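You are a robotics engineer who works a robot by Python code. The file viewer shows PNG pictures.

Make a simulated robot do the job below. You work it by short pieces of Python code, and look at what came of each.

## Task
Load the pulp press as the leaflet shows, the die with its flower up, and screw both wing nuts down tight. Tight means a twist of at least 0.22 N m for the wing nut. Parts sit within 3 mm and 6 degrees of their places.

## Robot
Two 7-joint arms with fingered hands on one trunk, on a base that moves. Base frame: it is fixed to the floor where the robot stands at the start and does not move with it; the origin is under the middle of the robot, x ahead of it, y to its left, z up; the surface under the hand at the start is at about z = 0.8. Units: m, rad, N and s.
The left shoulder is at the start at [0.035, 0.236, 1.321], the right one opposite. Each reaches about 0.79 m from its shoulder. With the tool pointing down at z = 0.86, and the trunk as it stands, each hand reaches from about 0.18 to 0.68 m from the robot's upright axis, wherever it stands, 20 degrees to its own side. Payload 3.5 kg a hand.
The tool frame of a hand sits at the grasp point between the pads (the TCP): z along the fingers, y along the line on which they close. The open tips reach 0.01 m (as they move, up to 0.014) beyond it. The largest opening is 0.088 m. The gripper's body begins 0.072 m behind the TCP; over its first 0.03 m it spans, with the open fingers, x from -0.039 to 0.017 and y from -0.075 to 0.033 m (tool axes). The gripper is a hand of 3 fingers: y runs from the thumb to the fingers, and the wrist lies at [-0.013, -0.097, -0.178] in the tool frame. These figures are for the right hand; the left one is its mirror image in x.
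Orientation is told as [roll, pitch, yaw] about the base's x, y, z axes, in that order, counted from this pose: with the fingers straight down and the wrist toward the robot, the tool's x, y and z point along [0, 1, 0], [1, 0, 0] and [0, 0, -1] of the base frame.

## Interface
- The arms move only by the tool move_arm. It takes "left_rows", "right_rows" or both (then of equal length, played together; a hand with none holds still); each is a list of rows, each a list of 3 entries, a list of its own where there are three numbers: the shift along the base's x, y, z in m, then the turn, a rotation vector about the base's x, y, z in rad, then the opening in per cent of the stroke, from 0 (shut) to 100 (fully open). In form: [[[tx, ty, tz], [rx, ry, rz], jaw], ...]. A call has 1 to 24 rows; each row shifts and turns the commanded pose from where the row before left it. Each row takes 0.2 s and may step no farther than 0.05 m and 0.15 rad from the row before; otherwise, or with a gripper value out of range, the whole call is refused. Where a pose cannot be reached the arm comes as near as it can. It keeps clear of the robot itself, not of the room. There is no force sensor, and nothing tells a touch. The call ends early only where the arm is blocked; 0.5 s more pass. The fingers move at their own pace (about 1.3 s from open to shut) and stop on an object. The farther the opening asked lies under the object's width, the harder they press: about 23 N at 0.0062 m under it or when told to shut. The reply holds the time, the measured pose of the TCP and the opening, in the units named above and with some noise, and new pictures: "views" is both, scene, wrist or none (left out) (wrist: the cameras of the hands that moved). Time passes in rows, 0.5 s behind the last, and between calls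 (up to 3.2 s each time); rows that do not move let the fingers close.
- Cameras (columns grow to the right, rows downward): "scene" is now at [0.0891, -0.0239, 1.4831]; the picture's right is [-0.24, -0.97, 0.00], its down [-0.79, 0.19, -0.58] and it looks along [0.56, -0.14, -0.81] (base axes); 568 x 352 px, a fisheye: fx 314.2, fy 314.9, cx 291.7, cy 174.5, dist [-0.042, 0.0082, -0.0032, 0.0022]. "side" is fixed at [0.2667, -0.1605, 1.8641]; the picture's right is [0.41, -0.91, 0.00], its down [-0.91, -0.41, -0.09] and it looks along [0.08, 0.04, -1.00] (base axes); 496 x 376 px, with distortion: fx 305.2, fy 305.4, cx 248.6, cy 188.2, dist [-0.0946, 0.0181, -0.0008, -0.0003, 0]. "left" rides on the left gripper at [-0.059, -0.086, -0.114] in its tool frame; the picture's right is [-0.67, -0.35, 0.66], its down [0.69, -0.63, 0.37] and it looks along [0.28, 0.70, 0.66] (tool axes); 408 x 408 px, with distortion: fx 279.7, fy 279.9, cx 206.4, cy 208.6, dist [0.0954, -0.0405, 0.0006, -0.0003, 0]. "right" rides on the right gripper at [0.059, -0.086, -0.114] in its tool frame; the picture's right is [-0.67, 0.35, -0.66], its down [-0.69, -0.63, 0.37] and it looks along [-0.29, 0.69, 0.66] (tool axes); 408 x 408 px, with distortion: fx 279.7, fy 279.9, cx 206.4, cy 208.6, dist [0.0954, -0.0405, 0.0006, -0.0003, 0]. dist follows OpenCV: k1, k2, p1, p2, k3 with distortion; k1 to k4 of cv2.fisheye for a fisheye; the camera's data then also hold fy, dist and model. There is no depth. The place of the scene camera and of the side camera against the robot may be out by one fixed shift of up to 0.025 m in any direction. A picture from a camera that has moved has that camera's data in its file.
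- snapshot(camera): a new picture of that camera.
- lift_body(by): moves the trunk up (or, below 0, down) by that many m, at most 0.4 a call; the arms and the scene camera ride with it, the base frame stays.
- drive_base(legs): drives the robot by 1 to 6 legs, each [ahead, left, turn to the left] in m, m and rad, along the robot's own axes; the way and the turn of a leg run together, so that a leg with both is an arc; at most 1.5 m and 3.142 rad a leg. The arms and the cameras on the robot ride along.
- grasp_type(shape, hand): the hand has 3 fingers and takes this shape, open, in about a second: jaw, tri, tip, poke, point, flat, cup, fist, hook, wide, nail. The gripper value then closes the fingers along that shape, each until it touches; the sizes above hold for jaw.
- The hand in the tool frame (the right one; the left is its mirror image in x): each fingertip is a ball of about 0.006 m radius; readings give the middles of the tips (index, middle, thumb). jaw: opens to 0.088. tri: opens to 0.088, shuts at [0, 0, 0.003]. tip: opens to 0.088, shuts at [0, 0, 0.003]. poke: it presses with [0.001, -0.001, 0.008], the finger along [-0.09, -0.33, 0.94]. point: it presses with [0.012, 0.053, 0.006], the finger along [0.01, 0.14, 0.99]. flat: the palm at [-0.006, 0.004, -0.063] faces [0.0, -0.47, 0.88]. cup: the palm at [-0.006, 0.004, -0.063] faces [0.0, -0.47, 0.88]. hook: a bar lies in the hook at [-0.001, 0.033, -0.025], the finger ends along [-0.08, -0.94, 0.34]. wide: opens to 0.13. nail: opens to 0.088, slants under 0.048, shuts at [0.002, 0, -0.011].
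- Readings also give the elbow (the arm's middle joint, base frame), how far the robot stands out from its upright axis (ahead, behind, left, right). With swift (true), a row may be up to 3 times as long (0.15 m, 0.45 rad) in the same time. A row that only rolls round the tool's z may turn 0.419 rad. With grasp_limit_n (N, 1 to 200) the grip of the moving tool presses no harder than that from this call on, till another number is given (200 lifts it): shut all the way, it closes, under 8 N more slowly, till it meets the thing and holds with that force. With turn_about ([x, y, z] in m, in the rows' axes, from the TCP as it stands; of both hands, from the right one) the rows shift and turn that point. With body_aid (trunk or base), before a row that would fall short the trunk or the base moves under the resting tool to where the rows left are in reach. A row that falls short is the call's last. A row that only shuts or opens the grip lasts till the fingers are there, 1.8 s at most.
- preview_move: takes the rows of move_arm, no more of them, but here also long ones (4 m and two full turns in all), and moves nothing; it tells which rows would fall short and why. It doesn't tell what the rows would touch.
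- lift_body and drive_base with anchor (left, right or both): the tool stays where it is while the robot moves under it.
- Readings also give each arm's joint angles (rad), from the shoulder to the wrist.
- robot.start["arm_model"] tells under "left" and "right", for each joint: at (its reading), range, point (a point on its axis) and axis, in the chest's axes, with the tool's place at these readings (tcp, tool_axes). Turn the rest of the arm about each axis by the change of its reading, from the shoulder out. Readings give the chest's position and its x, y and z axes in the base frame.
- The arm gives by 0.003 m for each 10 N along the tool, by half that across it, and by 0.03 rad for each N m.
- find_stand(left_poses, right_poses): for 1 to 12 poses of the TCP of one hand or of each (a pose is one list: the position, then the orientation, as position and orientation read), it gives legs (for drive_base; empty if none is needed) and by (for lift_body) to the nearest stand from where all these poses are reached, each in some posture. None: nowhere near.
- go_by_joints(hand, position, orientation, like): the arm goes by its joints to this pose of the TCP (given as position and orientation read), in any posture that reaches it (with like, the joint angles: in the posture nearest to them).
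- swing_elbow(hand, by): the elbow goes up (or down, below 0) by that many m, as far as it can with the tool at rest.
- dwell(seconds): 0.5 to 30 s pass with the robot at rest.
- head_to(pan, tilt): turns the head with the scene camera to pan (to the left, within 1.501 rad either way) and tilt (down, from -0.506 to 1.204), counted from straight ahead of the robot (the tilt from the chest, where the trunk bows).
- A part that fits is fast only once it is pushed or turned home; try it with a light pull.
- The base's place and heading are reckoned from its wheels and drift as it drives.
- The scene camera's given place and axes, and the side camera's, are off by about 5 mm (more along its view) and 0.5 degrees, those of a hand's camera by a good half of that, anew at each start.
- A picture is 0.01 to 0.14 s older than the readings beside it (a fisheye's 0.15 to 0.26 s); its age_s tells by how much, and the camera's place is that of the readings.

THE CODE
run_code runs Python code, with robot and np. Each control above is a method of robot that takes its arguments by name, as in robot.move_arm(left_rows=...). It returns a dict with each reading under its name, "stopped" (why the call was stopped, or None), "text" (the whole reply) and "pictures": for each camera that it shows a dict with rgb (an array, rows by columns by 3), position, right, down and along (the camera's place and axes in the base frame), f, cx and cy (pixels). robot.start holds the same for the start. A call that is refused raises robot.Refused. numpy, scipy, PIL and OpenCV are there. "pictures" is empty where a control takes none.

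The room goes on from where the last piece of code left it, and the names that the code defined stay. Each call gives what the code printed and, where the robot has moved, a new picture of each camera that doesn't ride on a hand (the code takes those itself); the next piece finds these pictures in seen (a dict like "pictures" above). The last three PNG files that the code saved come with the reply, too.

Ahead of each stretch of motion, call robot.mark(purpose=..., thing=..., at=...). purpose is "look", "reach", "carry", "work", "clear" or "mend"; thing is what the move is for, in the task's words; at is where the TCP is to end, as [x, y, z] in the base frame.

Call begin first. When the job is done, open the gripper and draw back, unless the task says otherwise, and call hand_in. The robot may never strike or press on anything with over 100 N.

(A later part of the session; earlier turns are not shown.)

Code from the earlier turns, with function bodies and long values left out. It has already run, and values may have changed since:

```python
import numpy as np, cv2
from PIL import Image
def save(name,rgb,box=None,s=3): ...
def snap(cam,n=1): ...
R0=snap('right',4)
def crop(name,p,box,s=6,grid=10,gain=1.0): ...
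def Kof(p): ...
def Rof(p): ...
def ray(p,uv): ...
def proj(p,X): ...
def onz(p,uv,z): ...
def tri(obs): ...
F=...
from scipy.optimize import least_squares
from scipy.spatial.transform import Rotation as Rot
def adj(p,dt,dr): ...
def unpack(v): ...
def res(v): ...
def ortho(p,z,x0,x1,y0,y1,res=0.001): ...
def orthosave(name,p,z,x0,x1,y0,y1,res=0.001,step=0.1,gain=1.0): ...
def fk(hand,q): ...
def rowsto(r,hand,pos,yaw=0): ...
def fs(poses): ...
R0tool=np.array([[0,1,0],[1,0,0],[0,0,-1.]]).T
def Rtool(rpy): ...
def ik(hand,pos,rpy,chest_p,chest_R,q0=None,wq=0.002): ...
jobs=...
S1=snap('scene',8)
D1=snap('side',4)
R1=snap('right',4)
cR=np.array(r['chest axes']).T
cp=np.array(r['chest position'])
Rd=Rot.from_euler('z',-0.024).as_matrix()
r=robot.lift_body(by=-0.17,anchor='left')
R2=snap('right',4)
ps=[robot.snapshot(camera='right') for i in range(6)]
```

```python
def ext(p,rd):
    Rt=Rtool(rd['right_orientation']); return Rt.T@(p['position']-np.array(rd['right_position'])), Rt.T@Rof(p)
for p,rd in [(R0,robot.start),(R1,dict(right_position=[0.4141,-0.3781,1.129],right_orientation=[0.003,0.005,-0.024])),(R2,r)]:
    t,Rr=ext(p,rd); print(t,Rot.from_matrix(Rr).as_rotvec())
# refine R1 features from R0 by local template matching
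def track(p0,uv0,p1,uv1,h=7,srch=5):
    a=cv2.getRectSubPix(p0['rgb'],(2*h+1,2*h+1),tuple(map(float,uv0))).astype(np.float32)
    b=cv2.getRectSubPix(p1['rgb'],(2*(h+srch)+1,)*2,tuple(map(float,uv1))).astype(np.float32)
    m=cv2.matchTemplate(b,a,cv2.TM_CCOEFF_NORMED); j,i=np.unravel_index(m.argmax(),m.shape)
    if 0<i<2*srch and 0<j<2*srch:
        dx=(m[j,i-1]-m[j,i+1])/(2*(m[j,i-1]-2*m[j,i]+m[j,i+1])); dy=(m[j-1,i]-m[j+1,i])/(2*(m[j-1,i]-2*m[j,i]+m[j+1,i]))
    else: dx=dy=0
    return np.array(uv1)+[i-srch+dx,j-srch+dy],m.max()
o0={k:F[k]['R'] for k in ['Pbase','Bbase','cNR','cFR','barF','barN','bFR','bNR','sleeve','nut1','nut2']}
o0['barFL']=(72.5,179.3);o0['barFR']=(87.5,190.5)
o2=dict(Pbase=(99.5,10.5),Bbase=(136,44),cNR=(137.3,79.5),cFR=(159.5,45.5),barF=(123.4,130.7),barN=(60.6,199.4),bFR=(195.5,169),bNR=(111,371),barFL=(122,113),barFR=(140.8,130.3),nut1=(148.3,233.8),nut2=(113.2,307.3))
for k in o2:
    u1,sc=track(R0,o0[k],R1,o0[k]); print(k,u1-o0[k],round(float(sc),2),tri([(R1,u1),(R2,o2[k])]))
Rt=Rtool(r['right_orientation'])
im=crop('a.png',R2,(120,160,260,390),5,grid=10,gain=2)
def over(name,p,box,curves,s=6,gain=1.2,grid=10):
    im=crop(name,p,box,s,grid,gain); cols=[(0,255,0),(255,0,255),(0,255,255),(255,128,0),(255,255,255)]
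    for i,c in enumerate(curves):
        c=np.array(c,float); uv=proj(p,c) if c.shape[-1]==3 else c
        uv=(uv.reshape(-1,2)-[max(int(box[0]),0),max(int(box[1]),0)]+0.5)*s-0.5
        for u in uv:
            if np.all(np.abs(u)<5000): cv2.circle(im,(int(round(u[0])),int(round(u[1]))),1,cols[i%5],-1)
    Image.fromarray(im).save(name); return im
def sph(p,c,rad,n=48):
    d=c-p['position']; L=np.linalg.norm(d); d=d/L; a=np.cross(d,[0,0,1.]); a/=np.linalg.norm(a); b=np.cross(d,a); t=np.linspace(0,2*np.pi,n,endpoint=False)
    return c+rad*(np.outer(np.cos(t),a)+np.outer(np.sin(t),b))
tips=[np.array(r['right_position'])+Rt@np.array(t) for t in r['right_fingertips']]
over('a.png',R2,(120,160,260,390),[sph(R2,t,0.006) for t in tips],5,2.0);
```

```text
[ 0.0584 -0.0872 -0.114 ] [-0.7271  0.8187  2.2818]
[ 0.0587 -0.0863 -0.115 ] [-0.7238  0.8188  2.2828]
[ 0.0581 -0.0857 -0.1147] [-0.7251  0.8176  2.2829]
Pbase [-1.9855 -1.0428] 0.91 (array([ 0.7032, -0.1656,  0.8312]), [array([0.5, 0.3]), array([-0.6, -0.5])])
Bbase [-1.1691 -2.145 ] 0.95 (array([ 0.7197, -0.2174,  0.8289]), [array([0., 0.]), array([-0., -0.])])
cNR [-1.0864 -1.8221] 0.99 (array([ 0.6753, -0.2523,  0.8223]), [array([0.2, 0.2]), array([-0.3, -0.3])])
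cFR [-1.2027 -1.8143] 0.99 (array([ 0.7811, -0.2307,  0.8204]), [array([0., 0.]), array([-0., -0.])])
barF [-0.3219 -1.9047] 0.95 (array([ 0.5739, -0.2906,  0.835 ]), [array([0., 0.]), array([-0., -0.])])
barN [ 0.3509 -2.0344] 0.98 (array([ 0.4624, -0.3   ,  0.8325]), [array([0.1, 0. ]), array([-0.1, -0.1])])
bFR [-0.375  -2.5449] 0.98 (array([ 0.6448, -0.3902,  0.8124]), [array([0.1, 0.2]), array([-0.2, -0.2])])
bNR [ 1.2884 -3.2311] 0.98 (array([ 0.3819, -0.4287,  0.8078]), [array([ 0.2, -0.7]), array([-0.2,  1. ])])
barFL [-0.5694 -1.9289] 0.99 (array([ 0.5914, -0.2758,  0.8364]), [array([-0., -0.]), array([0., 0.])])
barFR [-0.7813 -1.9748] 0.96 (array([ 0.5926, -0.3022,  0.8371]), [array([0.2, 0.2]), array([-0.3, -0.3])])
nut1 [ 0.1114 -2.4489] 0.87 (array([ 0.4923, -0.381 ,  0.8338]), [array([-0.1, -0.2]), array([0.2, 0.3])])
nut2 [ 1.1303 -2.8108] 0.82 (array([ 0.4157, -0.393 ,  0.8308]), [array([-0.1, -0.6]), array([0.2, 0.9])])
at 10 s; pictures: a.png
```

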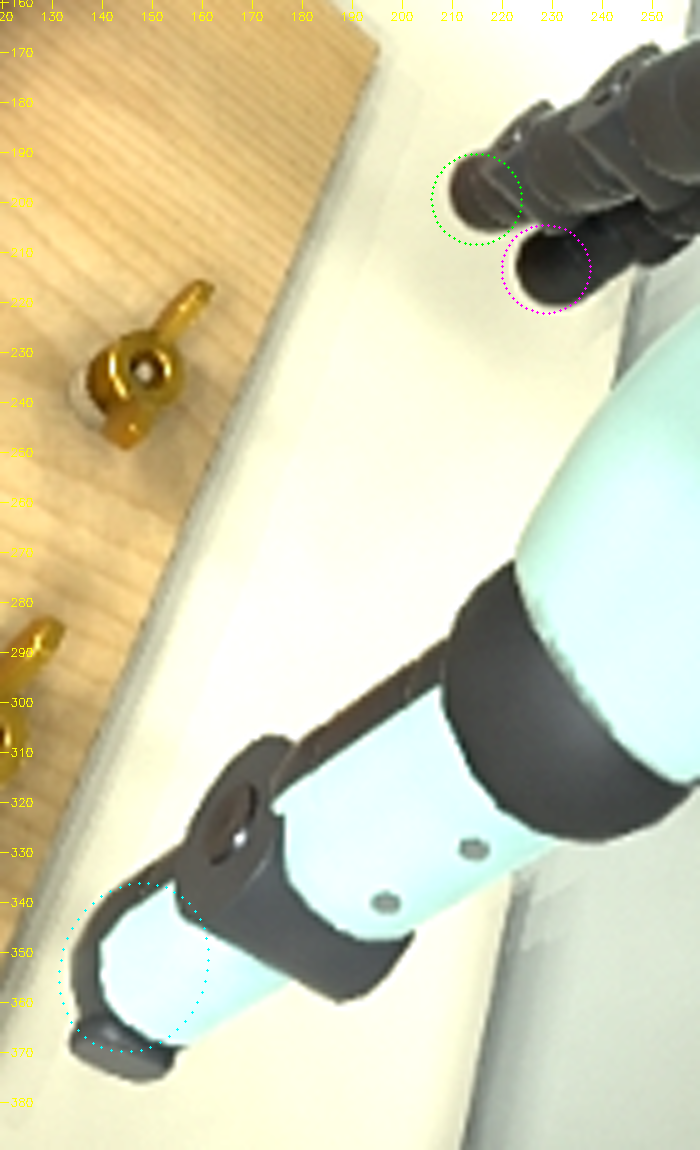

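```python
from scipy.interpolate import CubicSpline
LOG=[]   # (reading, right picture)
EXTS=[ext(R0,robot.start),ext(R2,r)]
def extnom():
    t=np.mean([e[0] for e in EXTS],0); R=Rot.from_matrix([e[1] for e in EXTS]).mean().as_matrix(); return t,R
def tcp_of(p):
    t,Re=extnom(); Rt=Rof(p)@Re.T; return p['position']-Rt@t, Rt
def rpy_of(Rt): return Rot.from_matrix(Rt@R0tool.T).as_euler('xyz')
cmd=dict(p=tcp_of(R2)[0],R=tcp_of(R2)[1],jaw=100.)
last=r
def mkrows(wps,step=0.04,rstep=0.14,ease=True):
    # wps: list of (pos, R or yaw or None, jaw or None[, step]); straight legs
    rows=[]; p,R,j=cmd['p'].copy(),cmd['R'].copy(),cmd['jaw']
    for w in wps:
        p1=np.array(w[0],float) if w[0] is not None else p
        R1_=R if w[1] is None else (Rtool([0,0,w[1]]) if np.isscalar(w[1]) else w[1])
        j1=j if w[2] is None else w[2]; st=w[3] if len(w)>3 else step
        rv=Rot.from_matrix(R1_@R.T).as_rotvec()
        n=max(1,int(np.ceil(max(np.linalg.norm(p1-p)/st,np.linalg.norm(rv)/rstep)-1e-6)))
        for i in range(n): rows.append([[float(x) for x in (p1-p)/n],[float(x) for x in rv/n],float(j+(j1-j)*(i+1)/n)])
        p,R,j=p1,R1_,j1
    return rows,(p,R,j)
def play(rows,end=None,n=3,quiet=False,**kw):
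    global last
    for i in range(0,len(rows),24):
        rd=robot.move_arm(right_rows=rows[i:i+24],**kw); last=rd
        for a in rows[i:i+24]:
            cmd['p']=cmd['p']+np.array(a[0]); cmd['R']=Rot.from_rotvec(a[1]).as_matrix()@cmd['R']; cmd['jaw']=a[2]
        if rd['stopped']: break
    pic=snap('right',n); pic['rd']=rd; LOG.append(pic); EXTS.append(ext(pic,rd))
    p,Rt=tcp_of(pic)
    if rd['stopped']:
        print('STOPPED',rd['stopped']); cmd['p'],cmd['R']=p,Rt
    if not quiet:
        print(f"#{len(LOG)-1} t={rd['clock']} tcp",p,'rpy',rpy_of(Rt),'cmd-meas mm',np.round((cmd['p']-p)*1e3,1),'w',rd['right_grip_width'],'tips',rd['right_fingertips'])
        print('   q',rd['right_joint angles'],'elbow',rd['right_elbow'],'chest',rd['chest position'])
    return pic
def go(wps,step=0.04,rstep=0.14,n=3,quiet=False,**kw):
    rows,end=mkrows(wps,step,rstep); return play(rows,end,n,quiet,**kw)
def prev(wps,step=0.2,rstep=1.0):
    rows,_=mkrows(wps,step,rstep); print(robot.preview_move(right_rows=rows)['text'])
YAW=0.22
prev([((0.394,-0.254,0.89),YAW,72),((0.394,-0.254,0.826),YAW,72),((0.394,-0.254,0.95),YAW,72),((0.713,-0.163,0.95),YAW,72),((0.713,-0.163,0.825),YAW,72)])
robot.mark(purpose='reach',thing='die',at=[0.394,-0.254,0.885])
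p=go([((0.394,-0.254,0.885),YAW,74)],step=0.03)
crop('a.png',p,(0,0,408,408),2.5,grid=20,gain=1.2);
```

```text
right hand would fall short: row 1, 3, 6 (row 1: joint 1, 4 at its end (1 is at the shoulder); short by 0.029 m and 0.035 rad; another posture of the arm reaches the last pose; with body_aid the robot looks for a place from which the rows are in reach)
right fingertips at the last pose, as now bent (base frame): [[0.757, -0.148, 0.824], [0.761, -0.161, 0.823], [0.662, -0.174, 0.825]]
#0 t=11.7 tcp [ 0.3969 -0.2714  0.8954] rpy [0.0075 0.0019 0.1875] cmd-meas mm [ -2.9  17.4 -10.4] w 0.0665 tips [[0.0054, 0.0382, 0.0034], [-0.0092, 0.0391, 0.0032], [-0.0002, -0.0388, 0.0033]]
   q [-1.166, 1.131, 0.88, 2.519, 1.155, -0.939, 1.011] elbow [0.0769, -0.4671, 1.1481] chest [0.0046, 0.0399, 1.1294]
at 12 s; pictures: scene, side, a.png
```

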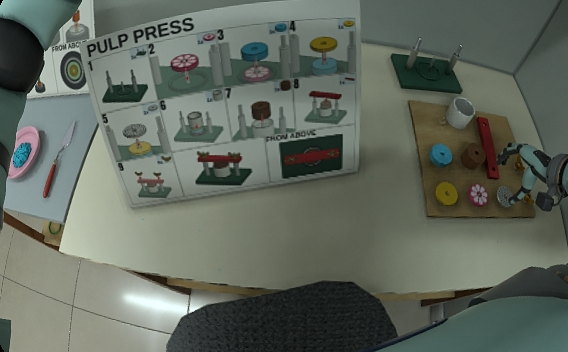

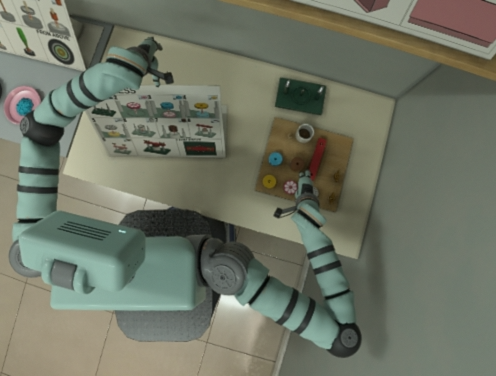

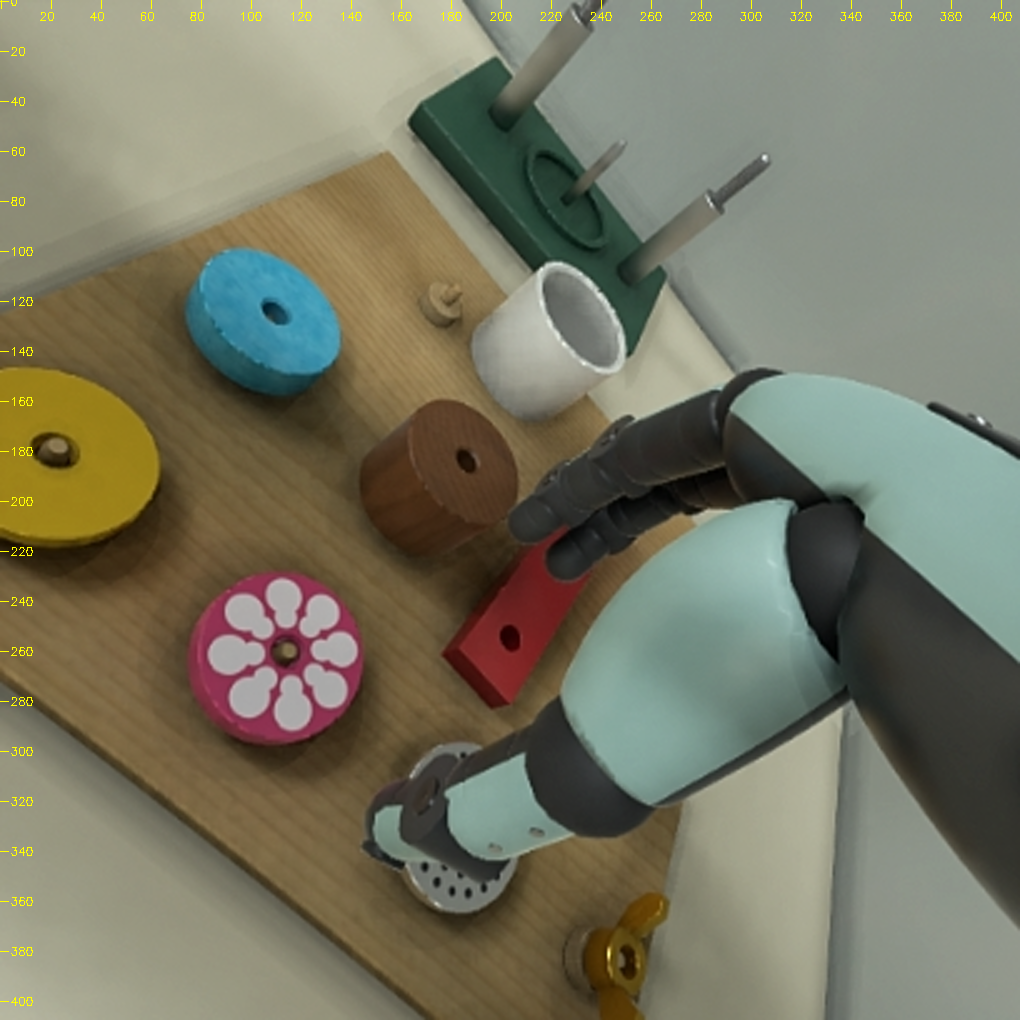

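```python
print(last['text'])
R3=LOG[0]
crop('a.png',R3,(145,0,320,175),6,gain=1.2)
crop('b.png',R3,(0,90,215,230),5,gain=1.2)
crop('c.png',R3,(65,215,275,408),5,gain=1.2);
```

```text
clock: 11.7
left_position: [0.5154, 0.212, 1.1166]
left_orientation: [0.002, 0.003, 0.43]
left_grip_width: 0.0876
left_shape: jaw
left_fingertips: [[-0.0057, 0.049, 0.0021], [0.0091, 0.051, 0.003], [-0.0002, -0.0504, 0.0011]]
left_joint angles: [1.798, 0.374, -0.86, 1.37, 1.724, -2.26, 1.977]
left_elbow: [0.2407, 0.3793, 1.1795]
right_position: [0.3965, -0.2712, 0.8951]
right_orientation: [0.008, 0.003, 0.187]
right_grip_width: 0.0665
right_shape: jaw
right_fingertips: [[0.0054, 0.0382, 0.0034], [-0.0092, 0.0391, 0.0032], [-0.0002, -0.0388, 0.0033]]
right_joint angles: [-1.166, 1.131, 0.88, 2.519, 1.155, -0.939, 1.011]
right_elbow: [0.0769, -0.4671, 1.1481]
right hand out of reach, approached as far as the arm can: row 5 (row 5: joint 1, 4 at its end (1 is at the shoulder); short by 0.023 m and 0.035 rad)
right joints allow a turn about the tool's z of: [0.0, -4.712]
trunk travel left (down, up): [-0.208, 0.246]
robot x, y, heading: [-0.015, 0.0316, 0.431]
stands out: [0.621, 0.263, 0.298, 0.557]
chest position: [0.0046, 0.0399, 1.1294]
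chest axes: [[0.897, 0.4106, -0.1634], [-0.4159, 0.9094, 0.0018], [0.1494, 0.0664, 0.9866]]
head pan, tilt: [-0.239, 0.934]
at 12 s; pictures: a.png, b.png, c.png
```

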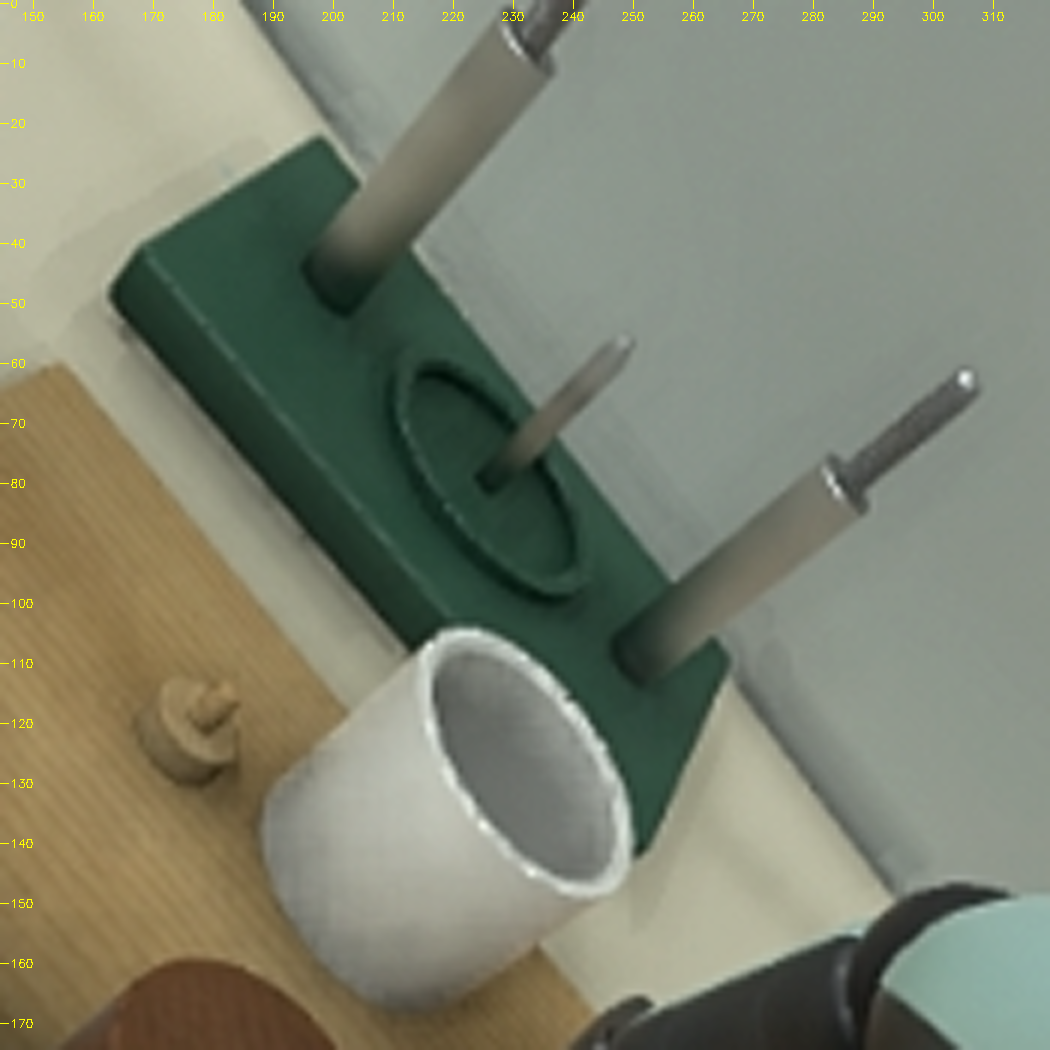

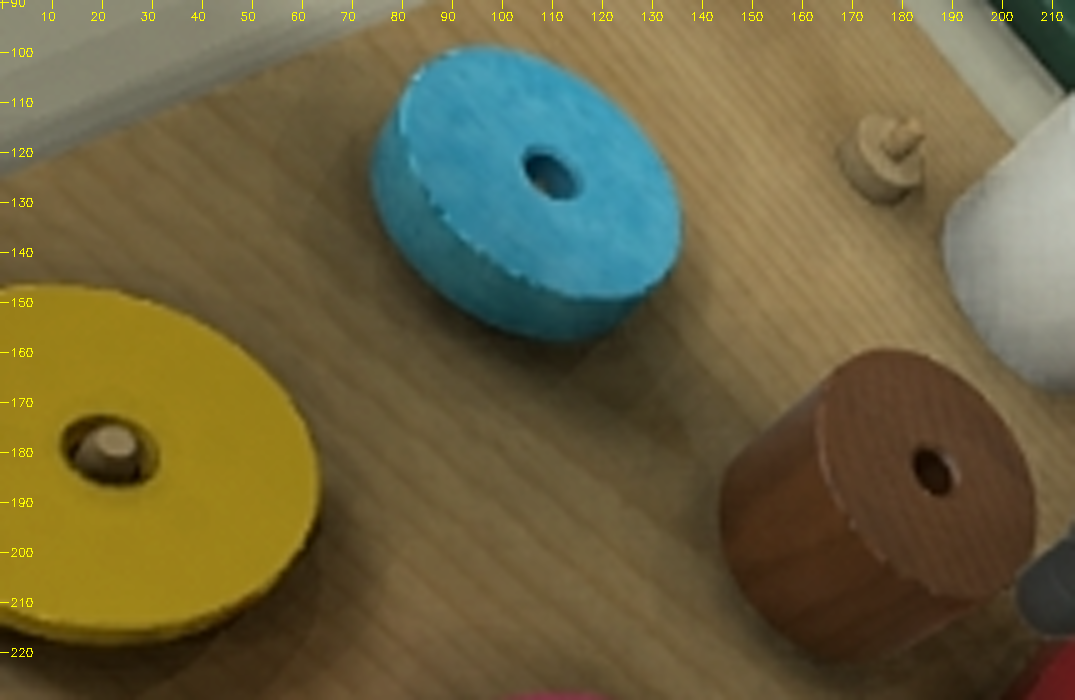

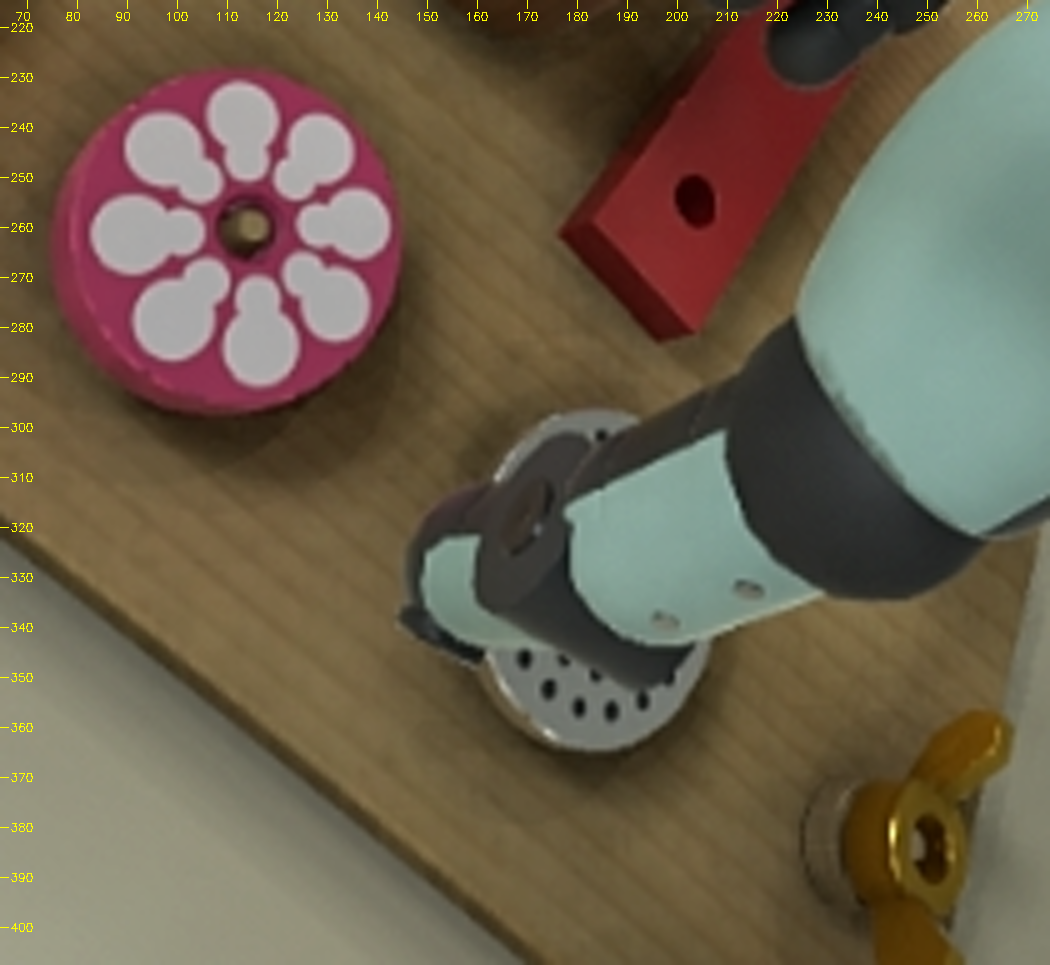

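```python
o1={k:track(R0,u,R1,u)[0] for k,u in dict(o0,**{k:F[k]['R'] for k in ['Atop','Ash','Abase','Ptop','Btop','Bsh','cFL']}).items()}
o1['nut2']=o1['nut2']+[1.0,0.0]
o2.update(plun=(12.2,125.5),barNL=(31,205.2),barNR=(61,224.2),nut2=(115.3,307.5),nut1=(149,233.2),Bsh=(158.8,6.5),peg=(24.8,52),sleeve=(85.7,61.1),sieve=(32.2,269.8))
o3=dict(Abase=(200.3,46.5),Ash=(232.3,6.8),Pbase=(225.7,79.7),Ptop=(248.8,56.3),Bbase=(251.2,109),Bsh=(285.8,80),Btop=(306.2,62.2),cFL=(198,21.8),cFR=(266.3,109),sleeve=(232.2,126.5),peg=(182.5,115.7),plun=(186.9,183.7),barN=(203.5,254.7),barNL=(181.9,257.9),barNR=(203.9,281.1),nut2=(250.7,384.1))
VIEWS=[(R1,o1),(R2,o2),(R3,o3)]
def cal(p,e,d=None):
    # e: mount correction (translation and rotation in the camera's axes), d: per-view correction
    R=Rof(p); e=np.array(e,float)+(0 if d is None else d)
    return adj(p,R@e[:3],R@e[3:])
Rt2=tcp_of(R2); tipobs=[(Rt2[0]+Rt2[1]@np.array([0.0055,0.0494,0.0024]),(217.2,198.0)),(Rt2[0]+Rt2[1]@np.array([-0.0088,0.0504,0.0029]),(230.5,213.0))]
def BA(VIEWS,sigp=0.0003,sigr=0.001,extra=None):
    names=sorted({k for p,o in VIEWS for k in o if sum(k in oo for _,oo in VIEWS)>1})
    X0=np.array([tri([(p,o[k]) for p,o in VIEWS if k in o])[0] for k in names]); nv=len(VIEWS)
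    def res(v):
        e=v[:6]; d=v[6:6+6*nv].reshape(nv,6); X=dict(zip(names,v[6+6*nv:].reshape(-1,3))); r=[]
        for (p,o),dd in zip(VIEWS,d):
            ks=[k for k in o if k in X]; r+=list(((proj(cal(p,e,dd),np.array([X[k] for k in ks]))-np.array([o[k] for k in ks]))/0.5).ravel())
            r+=list(dd[:3]/sigp)+list(dd[3:]/sigr)
        r+=list(e[:3]/0.002)+list(e[3:]/0.004)
        for x,u in tipobs: r+=list((proj(cal(R2,e),x)-u)/1.0)
        for a,b in [('Atop','Abase'),('Ash','Abase'),('Btop','Bbase'),('Bsh','Bbase'),('Ptop','Pbase')]:
            if a in X and b in X: r+=list((X[a]-X[b])[:2]/0.0005)
        for a,b in [('Atop','Btop'),('Ash','Bsh'),('Abase','Bbase'),('Abase','Pbase'),('cFL','Pbase'),('cNL','Pbase'),('cNR','Pbase'),('cFR','Pbase'),('barF','barN'),('barFL','barN'),('barFR','barN'),('barNL','barN'),('barNR','barN'),('bFR','bNR'),('nut1','nut2')]:
            if a in X and b in X: r.append((X[a]-X[b])[2]/0.0007)
        return np.array(r)
    o=least_squares(res,np.r_[np.zeros(6+6*nv),X0.ravel()],loss='soft_l1',x_scale=0.001)
    print('cost',o.cost,'n',len(o.fun),'e',o.x[:6]); print(o.x[6:6+6*nv].reshape(nv,6)*1e3)
    cov=np.linalg.inv(o.jac.T@o.jac); print('sd e',np.sqrt(np.diag(cov))[:6])
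    return o.x[:6],dict(zip(names,o.x[6+6*nv:].reshape(-1,3)))
E,W=BA(VIEWS)
for k in W: print(k,W[k])
c3=cal(R3,E)
for k,u,z in [('die',(113.7,260.1),0.829),('blue',(110.1,123.9),0.833),('yel',(21.5,179.7),0.823)]: print(k,onz(c3,u,z))
print('sieve',onz(cal(R2,E),o2['sieve'],0.823))
```

```text
cost 28.442319588875378 n 155 e [-0.0009  0.0006 -0.0003  0.002  -0.0017  0.0021]
[[ 0.0977 -0.1476  0.0683  0.3359  1.1137  0.9285]
 [-0.2525  0.1438 -0.0732 -0.2648 -1.3153 -0.5351]
 [ 0.1047  0.0165 -0.0042  0.0466 -0.0103 -0.0834]]
sd e [0.0007 0.0009 0.0019 0.0037 0.0026 0.0029]
Abase [ 0.702  -0.1048  0.8223]
Ash [ 0.7021 -0.1048  0.8857]
Bbase [ 0.7265 -0.2136  0.8228]
Bsh [ 0.7264 -0.2135  0.8856]
Btop [ 0.7264 -0.2132  0.9173]
Pbase [ 0.7133 -0.1591  0.8218]
Ptop [ 0.7132 -0.1589  0.8666]
bFR [ 0.6499 -0.39    0.8058]
bNR [ 0.3816 -0.4275  0.8058]
barF [ 0.5806 -0.2881  0.8256]
barFL [ 0.5999 -0.2726  0.8256]
barFR [ 0.6016 -0.3001  0.8257]
barN [ 0.4645 -0.2982  0.8254]
barNL [ 0.4448 -0.2862  0.8246]
barNR [ 0.4467 -0.3133  0.8253]
cFL [ 0.7454 -0.067   0.8215]
cFR [ 0.7793 -0.2287  0.8214]
cNR [ 0.6751 -0.2507  0.8216]
nut1 [ 0.4933 -0.3799  0.8313]
nut2 [ 0.4155 -0.3924  0.8313]
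peg [ 0.5599 -0.1806  0.8297]
plun [ 0.473  -0.2385  0.8535]
sleeve [ 0.583  -0.2216  0.8577]
die [ 0.3949 -0.2484  0.829 ]
blue [ 0.4659 -0.1638  0.833 ]
yel [ 0.3874 -0.1739  0.823 ]
sieve [ 0.4065 -0.3228  0.823 ]
at 12 s; pictures: none, as the robot has not moved
```

```python
print(robot.preview_move(right_rows=[[[0,0,0],[0,0,0],74]])['text'])
print(cmd['p'],tcp_of(R3)[0], [tcp_of(R3)[0]+tcp_of(R3)[1]@np.array(t) for t in last['right_fingertips']])
cmd['p'],cmd['R']=tcp_of(R3)
for y in [0.6,0.9,1.1]:
    print('yaw',y)
    prev([((0.395,-0.248,0.87),y,72),((0.395,-0.248,0.826),y,72),((0.395,-0.248,0.87),y,72),((0.55,-0.2,0.92),0.5,72),((0.713,-0.159,0.90),YAW,72),((0.713,-0.159,0.83),YAW,72)])
cR=np.array(last['chest axes']).T; cp=np.array(last['chest position'])
for k,pos in dict(die=(0.395,-0.248,0.826),dieh=(0.395,-0.248,0.87),yel=(0.387,-0.174,0.82),yelh=(0.387,-0.174,0.86),blue=(0.466,-0.164,0.83),sieve=(0.4065,-0.323,0.82)).items():
    for y in [0.22,0.6,0.9,1.2]:
        q,er,el=ik('right',np.array(pos),[0,0,y],cp,cR,q0=[-0.6,0.9,0.5,2.3,1.3,-1.3,0.5]); print(k,y,np.round(q,2),round(er,4),np.round(el,2))
```

```text
every row is in reach
right fingertips at the last pose, as now bent (base frame): [[0.431, -0.262, 0.893], [0.435, -0.276, 0.894], [0.357, -0.281, 0.894]]
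[ 0.394 -0.254  0.885] [ 0.3969 -0.2714  0.8954] [array([ 0.4334, -0.2589,  0.892 ]), array([ 0.437 , -0.2731,  0.892 ]), array([ 0.3588, -0.2788,  0.8922])]
yaw 0.6
right hand would fall short: row 6 (row 6: joint 1, 2 at its end (1 is at the shoulder); short by 0.047 m and 0.0 rad; another posture of the arm reaches the last pose; with body_aid the robot looks for a place from which the rows are in reach)
right fingertips at the last pose, as now bent (base frame): [[0.747, -0.149, 0.828], [0.751, -0.162, 0.829], [0.673, -0.17, 0.829]]
yaw 0.9
every row is in reach
right fingertips at the last pose, as now bent (base frame): [[0.747, -0.149, 0.828], [0.751, -0.162, 0.829], [0.673, -0.17, 0.829]]
yaw 1.1
right hand would fall short: row 6 (row 6: joint 1, 2 at its end (1 is at the shoulder); short by 0.042 m and 0.0 rad; another posture of the arm reaches the last pose; with body_aid the robot looks for a place from which the rows are in reach)
right fingertips at the last pose, as now bent (base frame): [[0.747, -0.149, 0.828], [0.751, -0.162, 0.829], [0.673, -0.17, 0.829]]
die 0.22 [-0.65  0.69  0.52  2.48  1.1  -1.34  0.73] 0.0 [ 0.05 -0.41  0.97]
die 0.6 [-0.7   0.79  0.57  2.36  1.42 -1.17  0.2 ] 0.0 [ 0.06 -0.43  1.  ]
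die 0.9 [-0.63  0.8   0.6   2.26  1.72 -1.29 -0.17] 0.0 [ 0.07 -0.43  0.99]
die 1.2 [-0.54  0.82  0.61  2.16  1.97 -1.51 -0.42] 0.0 [ 0.1  -0.43  0.98]
dieh 0.22 [-1.15  1.26  0.73  2.51  0.91 -0.87  1.2 ] 0.0017 [ 0.11 -0.47  1.16]
dieh 0.6 [-0.73  0.85  0.72  2.43  1.56 -1.26  0.29] 0.0 [ 0.07 -0.44  1.02]
dieh 0.9 [-0.66  0.86  0.74  2.32  1.84 -1.37 -0.07] 0.0 [ 0.08 -0.44  1.01]
dieh 1.2 [-0.57  0.89  0.73  2.22  2.08 -1.56 -0.32] 0.0 [ 0.1  -0.44  1.  ]
yel 0.22 [-1.15  1.97  0.4   2.51  0.3  -1.02  2.31] 0.0077 [ 0.3  -0.4   1.21]
yel 0.6 [-0.54  0.8   0.34  2.5   1.16 -1.3   0.54] 0.0 [ 0.09 -0.42  0.97]
yel 0.9 [-0.55  0.89  0.37  2.41  1.43 -1.2   0.14] 0.0 [ 0.11 -0.43  0.99]
yel 1.2 [-0.48  0.9   0.39  2.32  1.73 -1.33 -0.21] 0.0 [ 0.13 -0.43  0.98]
yelh 0.22 [-1.15  1.71  0.64  2.51  0.7  -0.91  1.77] 0.0256 [ 0.24 -0.44  1.2 ]
yelh 0.6 [-1.15  1.56  0.65  2.51  0.78 -0.66  1.13] 0.0051 [ 0.19 -0.45  1.18]
yelh 0.9 [-0.58  0.97  0.5   2.48  1.55 -1.26  0.23] 0.0 [ 0.12 -0.44  1.01]
yelh 1.2 [-0.5   0.97  0.51  2.38  1.83 -1.38 -0.11] 0.0 [ 0.14 -0.44  1.  ]
blue 0.22 [-0.19  0.78  0.23  2.39  1.05 -1.67  1.08] 0.0 [ 0.17 -0.38  0.92]
blue 0.6 [-0.27  0.94  0.27  2.3   1.27 -1.35  0.6 ] 0.0 [ 0.18 -0.41  0.96]
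blue 0.9 [-0.26  0.99  0.3   2.2   1.53 -1.29  0.18] 0.0 [ 0.19 -0.42  0.98]
blue 1.2 [-0.18  0.97  0.31  2.09  1.8  -1.44 -0.16] 0.0 [ 0.2  -0.41  0.97]
sieve 0.22 [-0.73  0.71  0.67  2.27  1.29 -1.16  0.42] 0.0 [ 0.03 -0.42  0.99]
sieve 0.6 [-0.69  0.73  0.72  2.14  1.68 -1.24 -0.11] 0.0 [ 0.05 -0.42  0.99]
sieve 0.9 [-0.6   0.74  0.75  2.03  1.93 -1.46 -0.4 ] 0.0 [ 0.07 -0.42  0.98]
sieve 1.2 [-0.52  0.79  0.74  1.93  2.13 -1.69 -0.59] 0.0001 [ 0.1  -0.42  0.97]
at 12 s; pictures: scene, side
```

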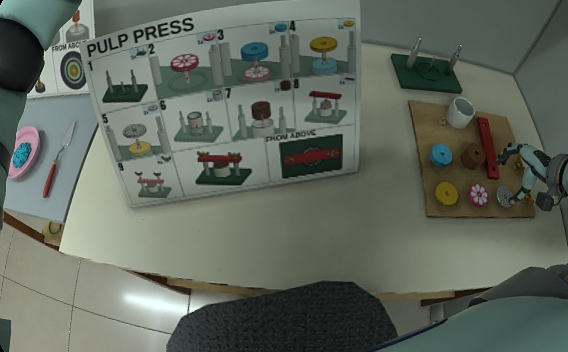

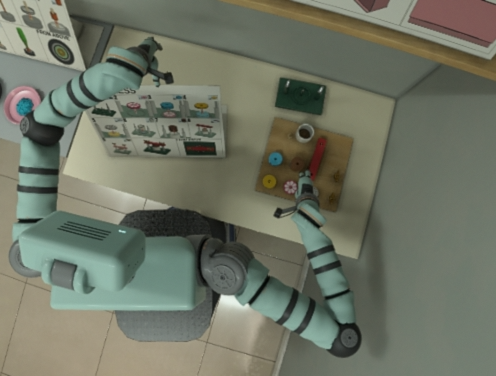

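```python
robot.mark(purpose='reach',thing='die',at=[0.395,-0.248,0.858])
p=go([((0.395,-0.248,0.858),0.9,70)],step=0.03,rstep=0.12)
R4=p
crop('a.png',p,(0,0,408,408),2.5,grid=20,gain=1.2);
prev([((0.395,-0.248,0.826),0.9,72),((0.395,-0.248,0.87),0.9,72),((0.55,-0.2,0.92),0.5,72),((0.713,-0.159,0.90),YAW,72),((0.713,-0.159,0.83),YAW,72)],step=0.04,rstep=0.14)
```

```text
#1 t=14.0 tcp [ 0.3918 -0.2504  0.8608] rpy [ 0.0062 -0.0017  0.8995] cmd-meas mm [ 3.2  2.4 -2.8] w 0.0631 tips [[0.005, 0.0371, 0.0041], [-0.0086, 0.0364, 0.0025], [-0.0001, -0.0367, 0.0028]]
   q [-0.911, 1.079, 0.702, 2.309, 1.798, -0.955, -0.199] elbow [0.0908, -0.4637, 1.0933] chest [0.0034, 0.0403, 1.1313]
every row is in reach
right fingertips at the last pose, as now bent (base frame): [[0.746, -0.149, 0.828], [0.749, -0.163, 0.829], [0.675, -0.17, 0.829]]
at 14 s; pictures: scene, side, a.png
```

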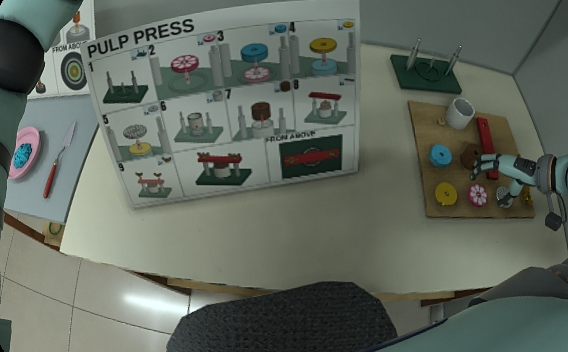

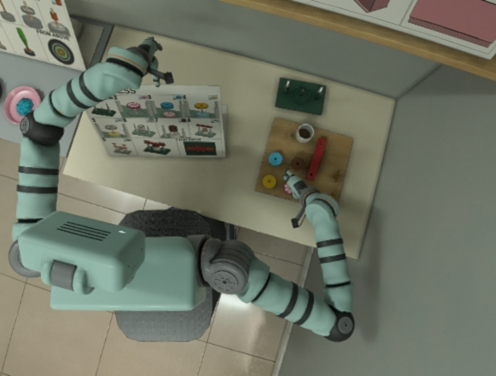

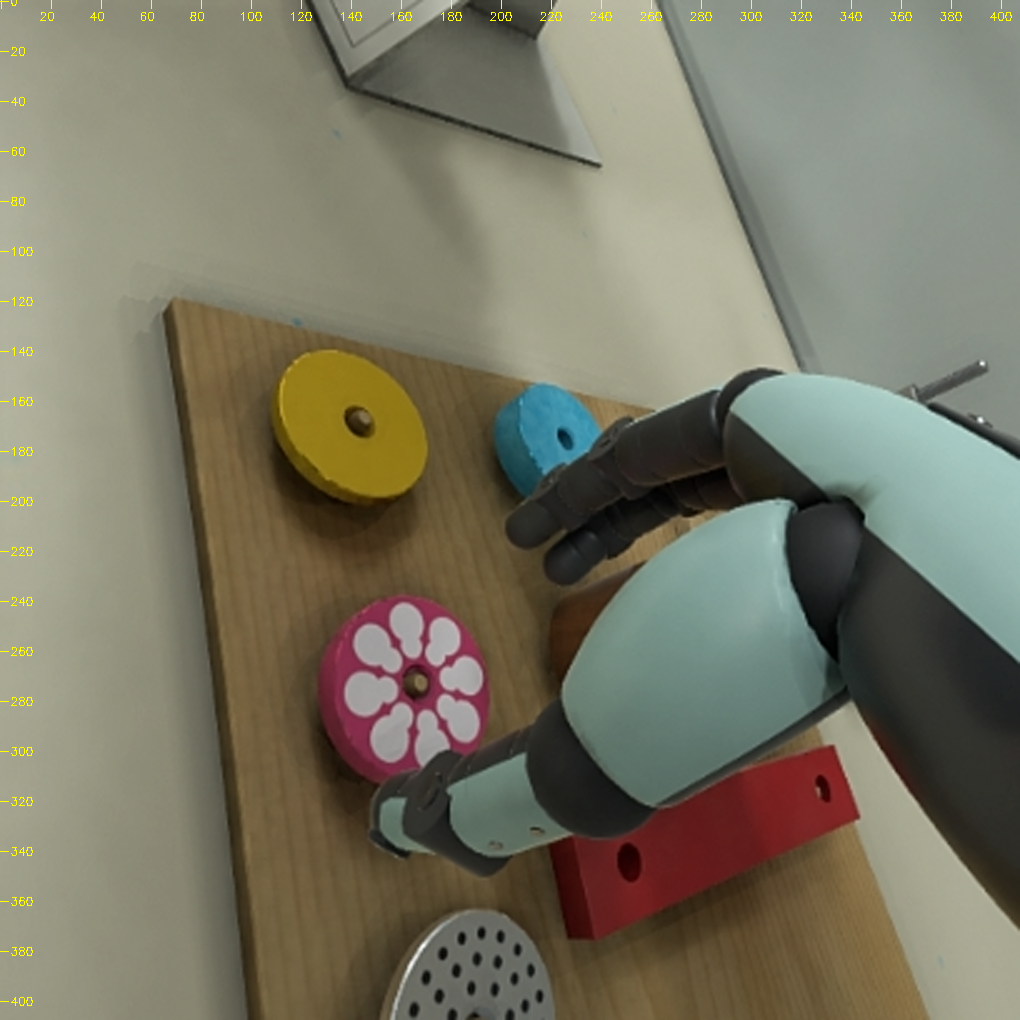

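```python
from scipy.ndimage import map_coordinates, gaussian_filter
def circ(c,rad,n=60,a0=0,a1=2*np.pi,R=None):
    t=np.linspace(a0,a1,n,endpoint=abs(a1-a0)<6.28); v=np.c_[np.cos(t),np.sin(t),0*t]*rad
    return np.array(c)+(v if R is None else v@R.T)
def edges(p,uv,nrm,srch=3.0,field=None,sign=0,minmag=6):
    img=p['rgb'].astype(float) if field is None else field(p['rgb'].astype(float))[...,None]
    ts=np.arange(-srch-1,srch+1.01,0.25); out=np.full(uv.shape,np.nan)
    tg=np.c_[-nrm[:,1],nrm[:,0]]
    prof=0
    for o in (-0.7,0,0.7):
        pts=uv[:,None,:]+ts[None,:,None]*nrm[:,None,:]+o*tg[:,None,:]
        prof=prof+np.stack([map_coordinates(img[...,c],[pts[...,1],pts[...,0]],order=3,mode='nearest') for c in range(img.shape[2])],-1)/3
    g=(prof[:,4:]-prof[:,:-4]); tt=ts[2:-2]
    m=np.linalg.norm(g,axis=2) if sign==0 else np.maximum(g[...,0]*sign,0)
    for i in range(len(uv)):
        if not(2<uv[i,0]<img.shape[1]-3 and 2<uv[i,1]<img.shape[0]-3): continue
        j=int(np.argmax(m[i]*np.exp(-0.5*(tt/(1.5*srch))**2)))
        while 0<j<len(tt)-1 and max(m[i,j-1],m[i,j+1])>m[i,j]: j+=1 if m[i,j+1]>m[i,j-1] else -1
        if 0<j<len(tt)-1 and m[i,j]>minmag:
            d=(m[i,j-1]-m[i,j+1])/(2*(m[i,j-1]-2*m[i,j]+m[i,j+1])-1e-9)
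            out[i]=uv[i]+(tt[j]+0.25*d)*nrm[i]
    return out
def normals(uv):
    t=np.gradient(uv,axis=0); t/=np.linalg.norm(t,axis=1)[:,None]+1e-12; return np.c_[t[:,1],-t[:,0]]
def facing(p,c): d=p['position']-np.array(c); return np.arctan2(d[1],d[0])
def cylparts(p,c,rad,h,hole=None,R=None,n=30):
    # c: centre of the top face. far top arc, near bottom arc, hole
    R_=np.eye(3) if R is None else R
    d=R_.T@(p['position']-np.array(c)); a=np.arctan2(d[1],d[0]); w=np.arccos(np.clip(rad/np.hypot(d[0],d[1]),-1,1))
    out=[circ(c,rad,n,a+w+0.1,a+2*np.pi-w-0.1,R)]
    if h: out.append(circ(np.array(c)-R_[:,2]*h,rad,n,a-w+0.15,a+w-0.15,R))
    if hole: out.append(circ(c,hole,20,0,2*np.pi,R))
    return out
def fitmodel(views,model,x0,prior,srchs=(4,2.5,1.5),field=None,verbose=True,masks=None,sig=0.35):
    # model(p,x)-> list of 3D polylines ; prior(x)-> residuals
    x=np.array(x0,float)
    for s in srchs:
        obs=[]
        for vi,p in enumerate(views):
            cs=model(p,x); uv=[proj(p,c) for c in cs]; nr=np.concatenate([normals(u) for u in uv]); uv=np.concatenate(uv)
            e=edges(p,uv,nr,s,field); ok=~np.isnan(e[:,0])
            if masks is not None and masks[vi] is not None:
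                ii=np.clip(np.round(uv).astype(int),0,407); ok&=~masks[vi][ii[:,1],ii[:,0]]
            obs.append((e,nr,ok))
        def res(x):
            r=[(((proj(p,np.concatenate(model(p,x)))-e)*nr).sum(1))[ok]/sig for p,(e,nr,ok) in zip(views,obs)]
            return np.concatenate(r+[np.atleast_1d(prior(x))])
        o=least_squares(res,x,loss='cauchy',x_scale=0.001); x=o.x
    if verbose: print('fit',x,'n',len(o.fun),'med px',round(float(np.median(np.abs(o.fun)))*sig,2))
    return x
def show(name,items,s=5,gain=1.3):
    ims=[]
    for p,curves in items:
        uv=proj(p,np.concatenate(curves)); lo=np.clip(uv.min(0)-10,0,400); hi=np.clip(uv.max(0)+10,8,408)
        ims.append(over(name,p,(*lo,*hi),curves,s,gain))
    H=max(i.shape[0] for i in ims); Image.fromarray(np.hstack([np.pad(i,((0,H-i.shape[0]),(0,4),(0,0))) for i in ims])).save(name)
o3.update(die=(113.7,260.1),blue=(110.1,123.9),yel=(21.5,179.7))
c3=cal(R3,E);c4=cal(R4,E);c2=cal(R2,E)
disc=lambda p,x: cylparts(p,x[:3],x[3],x[4],x[5])
G={}
for k,x0,vs in [('die',[0.3949,-0.2484,0.829,0.0235,0.008,0.004],[c3,c4]),('yel',[0.3874,-0.1739,0.823,0.0235,0.004,0.004],[c3,c4]),('blue',[0.4659,-0.1638,0.833,0.0235,0.013,0.004],[c3,c4]),('sieve',[0.4065,-0.3228,0.823,0.0235,0.003,0.004],[c2,c3,c4])]:
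    x0=np.array(x0); G[k]=fitmodel(vs,disc,x0,lambda x:(x-x0)/0.01)
show('a.png',[(c,disc(c,G[k])) for k in ['die'] for c in (c3,c4)],6)
show('b.png',[(c,disc(c,G[k])) for k in ['yel','blue'] for c in (c3,c4)],4)
show('c.png',[(c,disc(c,G[k])) for k in ['sieve'] for c in (c2,c3,c4)],4)
```

```text
fit [ 0.3949 -0.2488  0.8253  0.0229  0.0017  0.0049] n 140 med px 0.47
fit [ 0.3875 -0.1723  0.8196  0.024  -0.0004  0.0049] n 135 med px 0.27
fit [ 0.4699 -0.1619  0.8276  0.0236  0.0127  0.0041] n 151 med px 0.34
fit [ 0.4062 -0.3229  0.8245  0.023   0.0004  0.0041] n 131 med px 0.24
at 14 s; pictures: a.png, b.png, c.png
```

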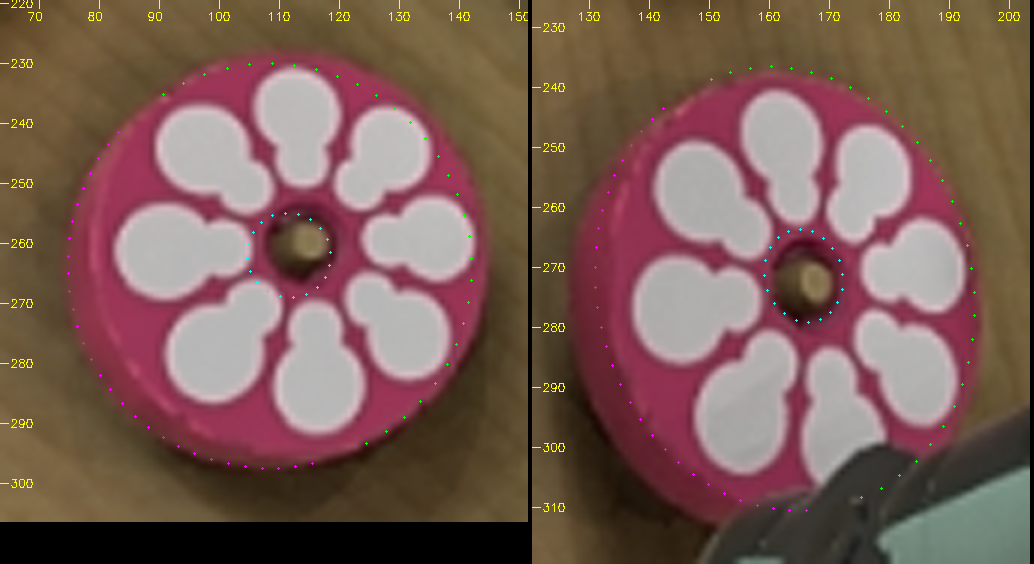

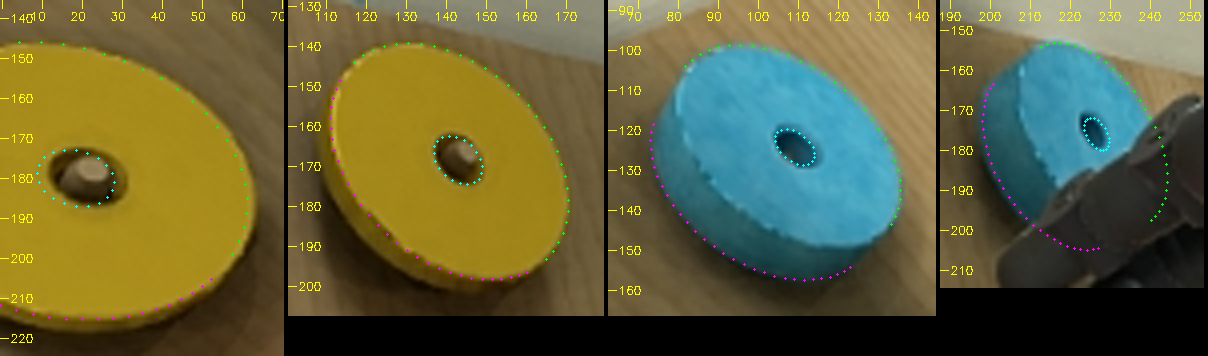

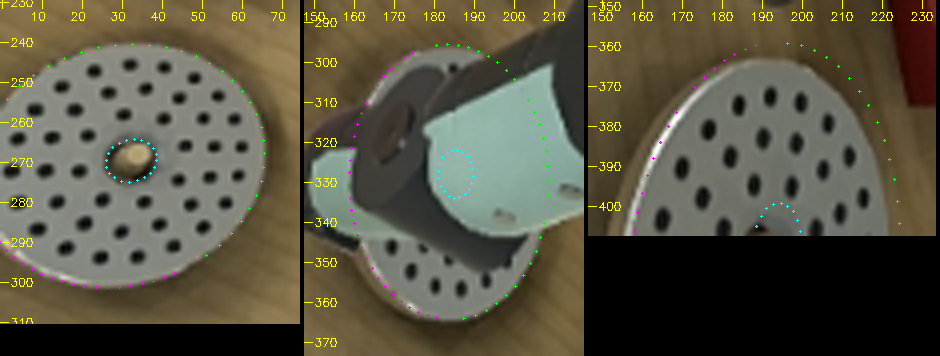

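```python
crop('a.png',R4,(55,105,250,215),6,gain=1.2)
crop('b.png',R4,(120,228,270,408),6,gain=1.2)
crop('c.png',R4,(290,130,408,400),4,gain=1.2);
```

```text
at 14 s; pictures: a.png, b.png, c.png
```

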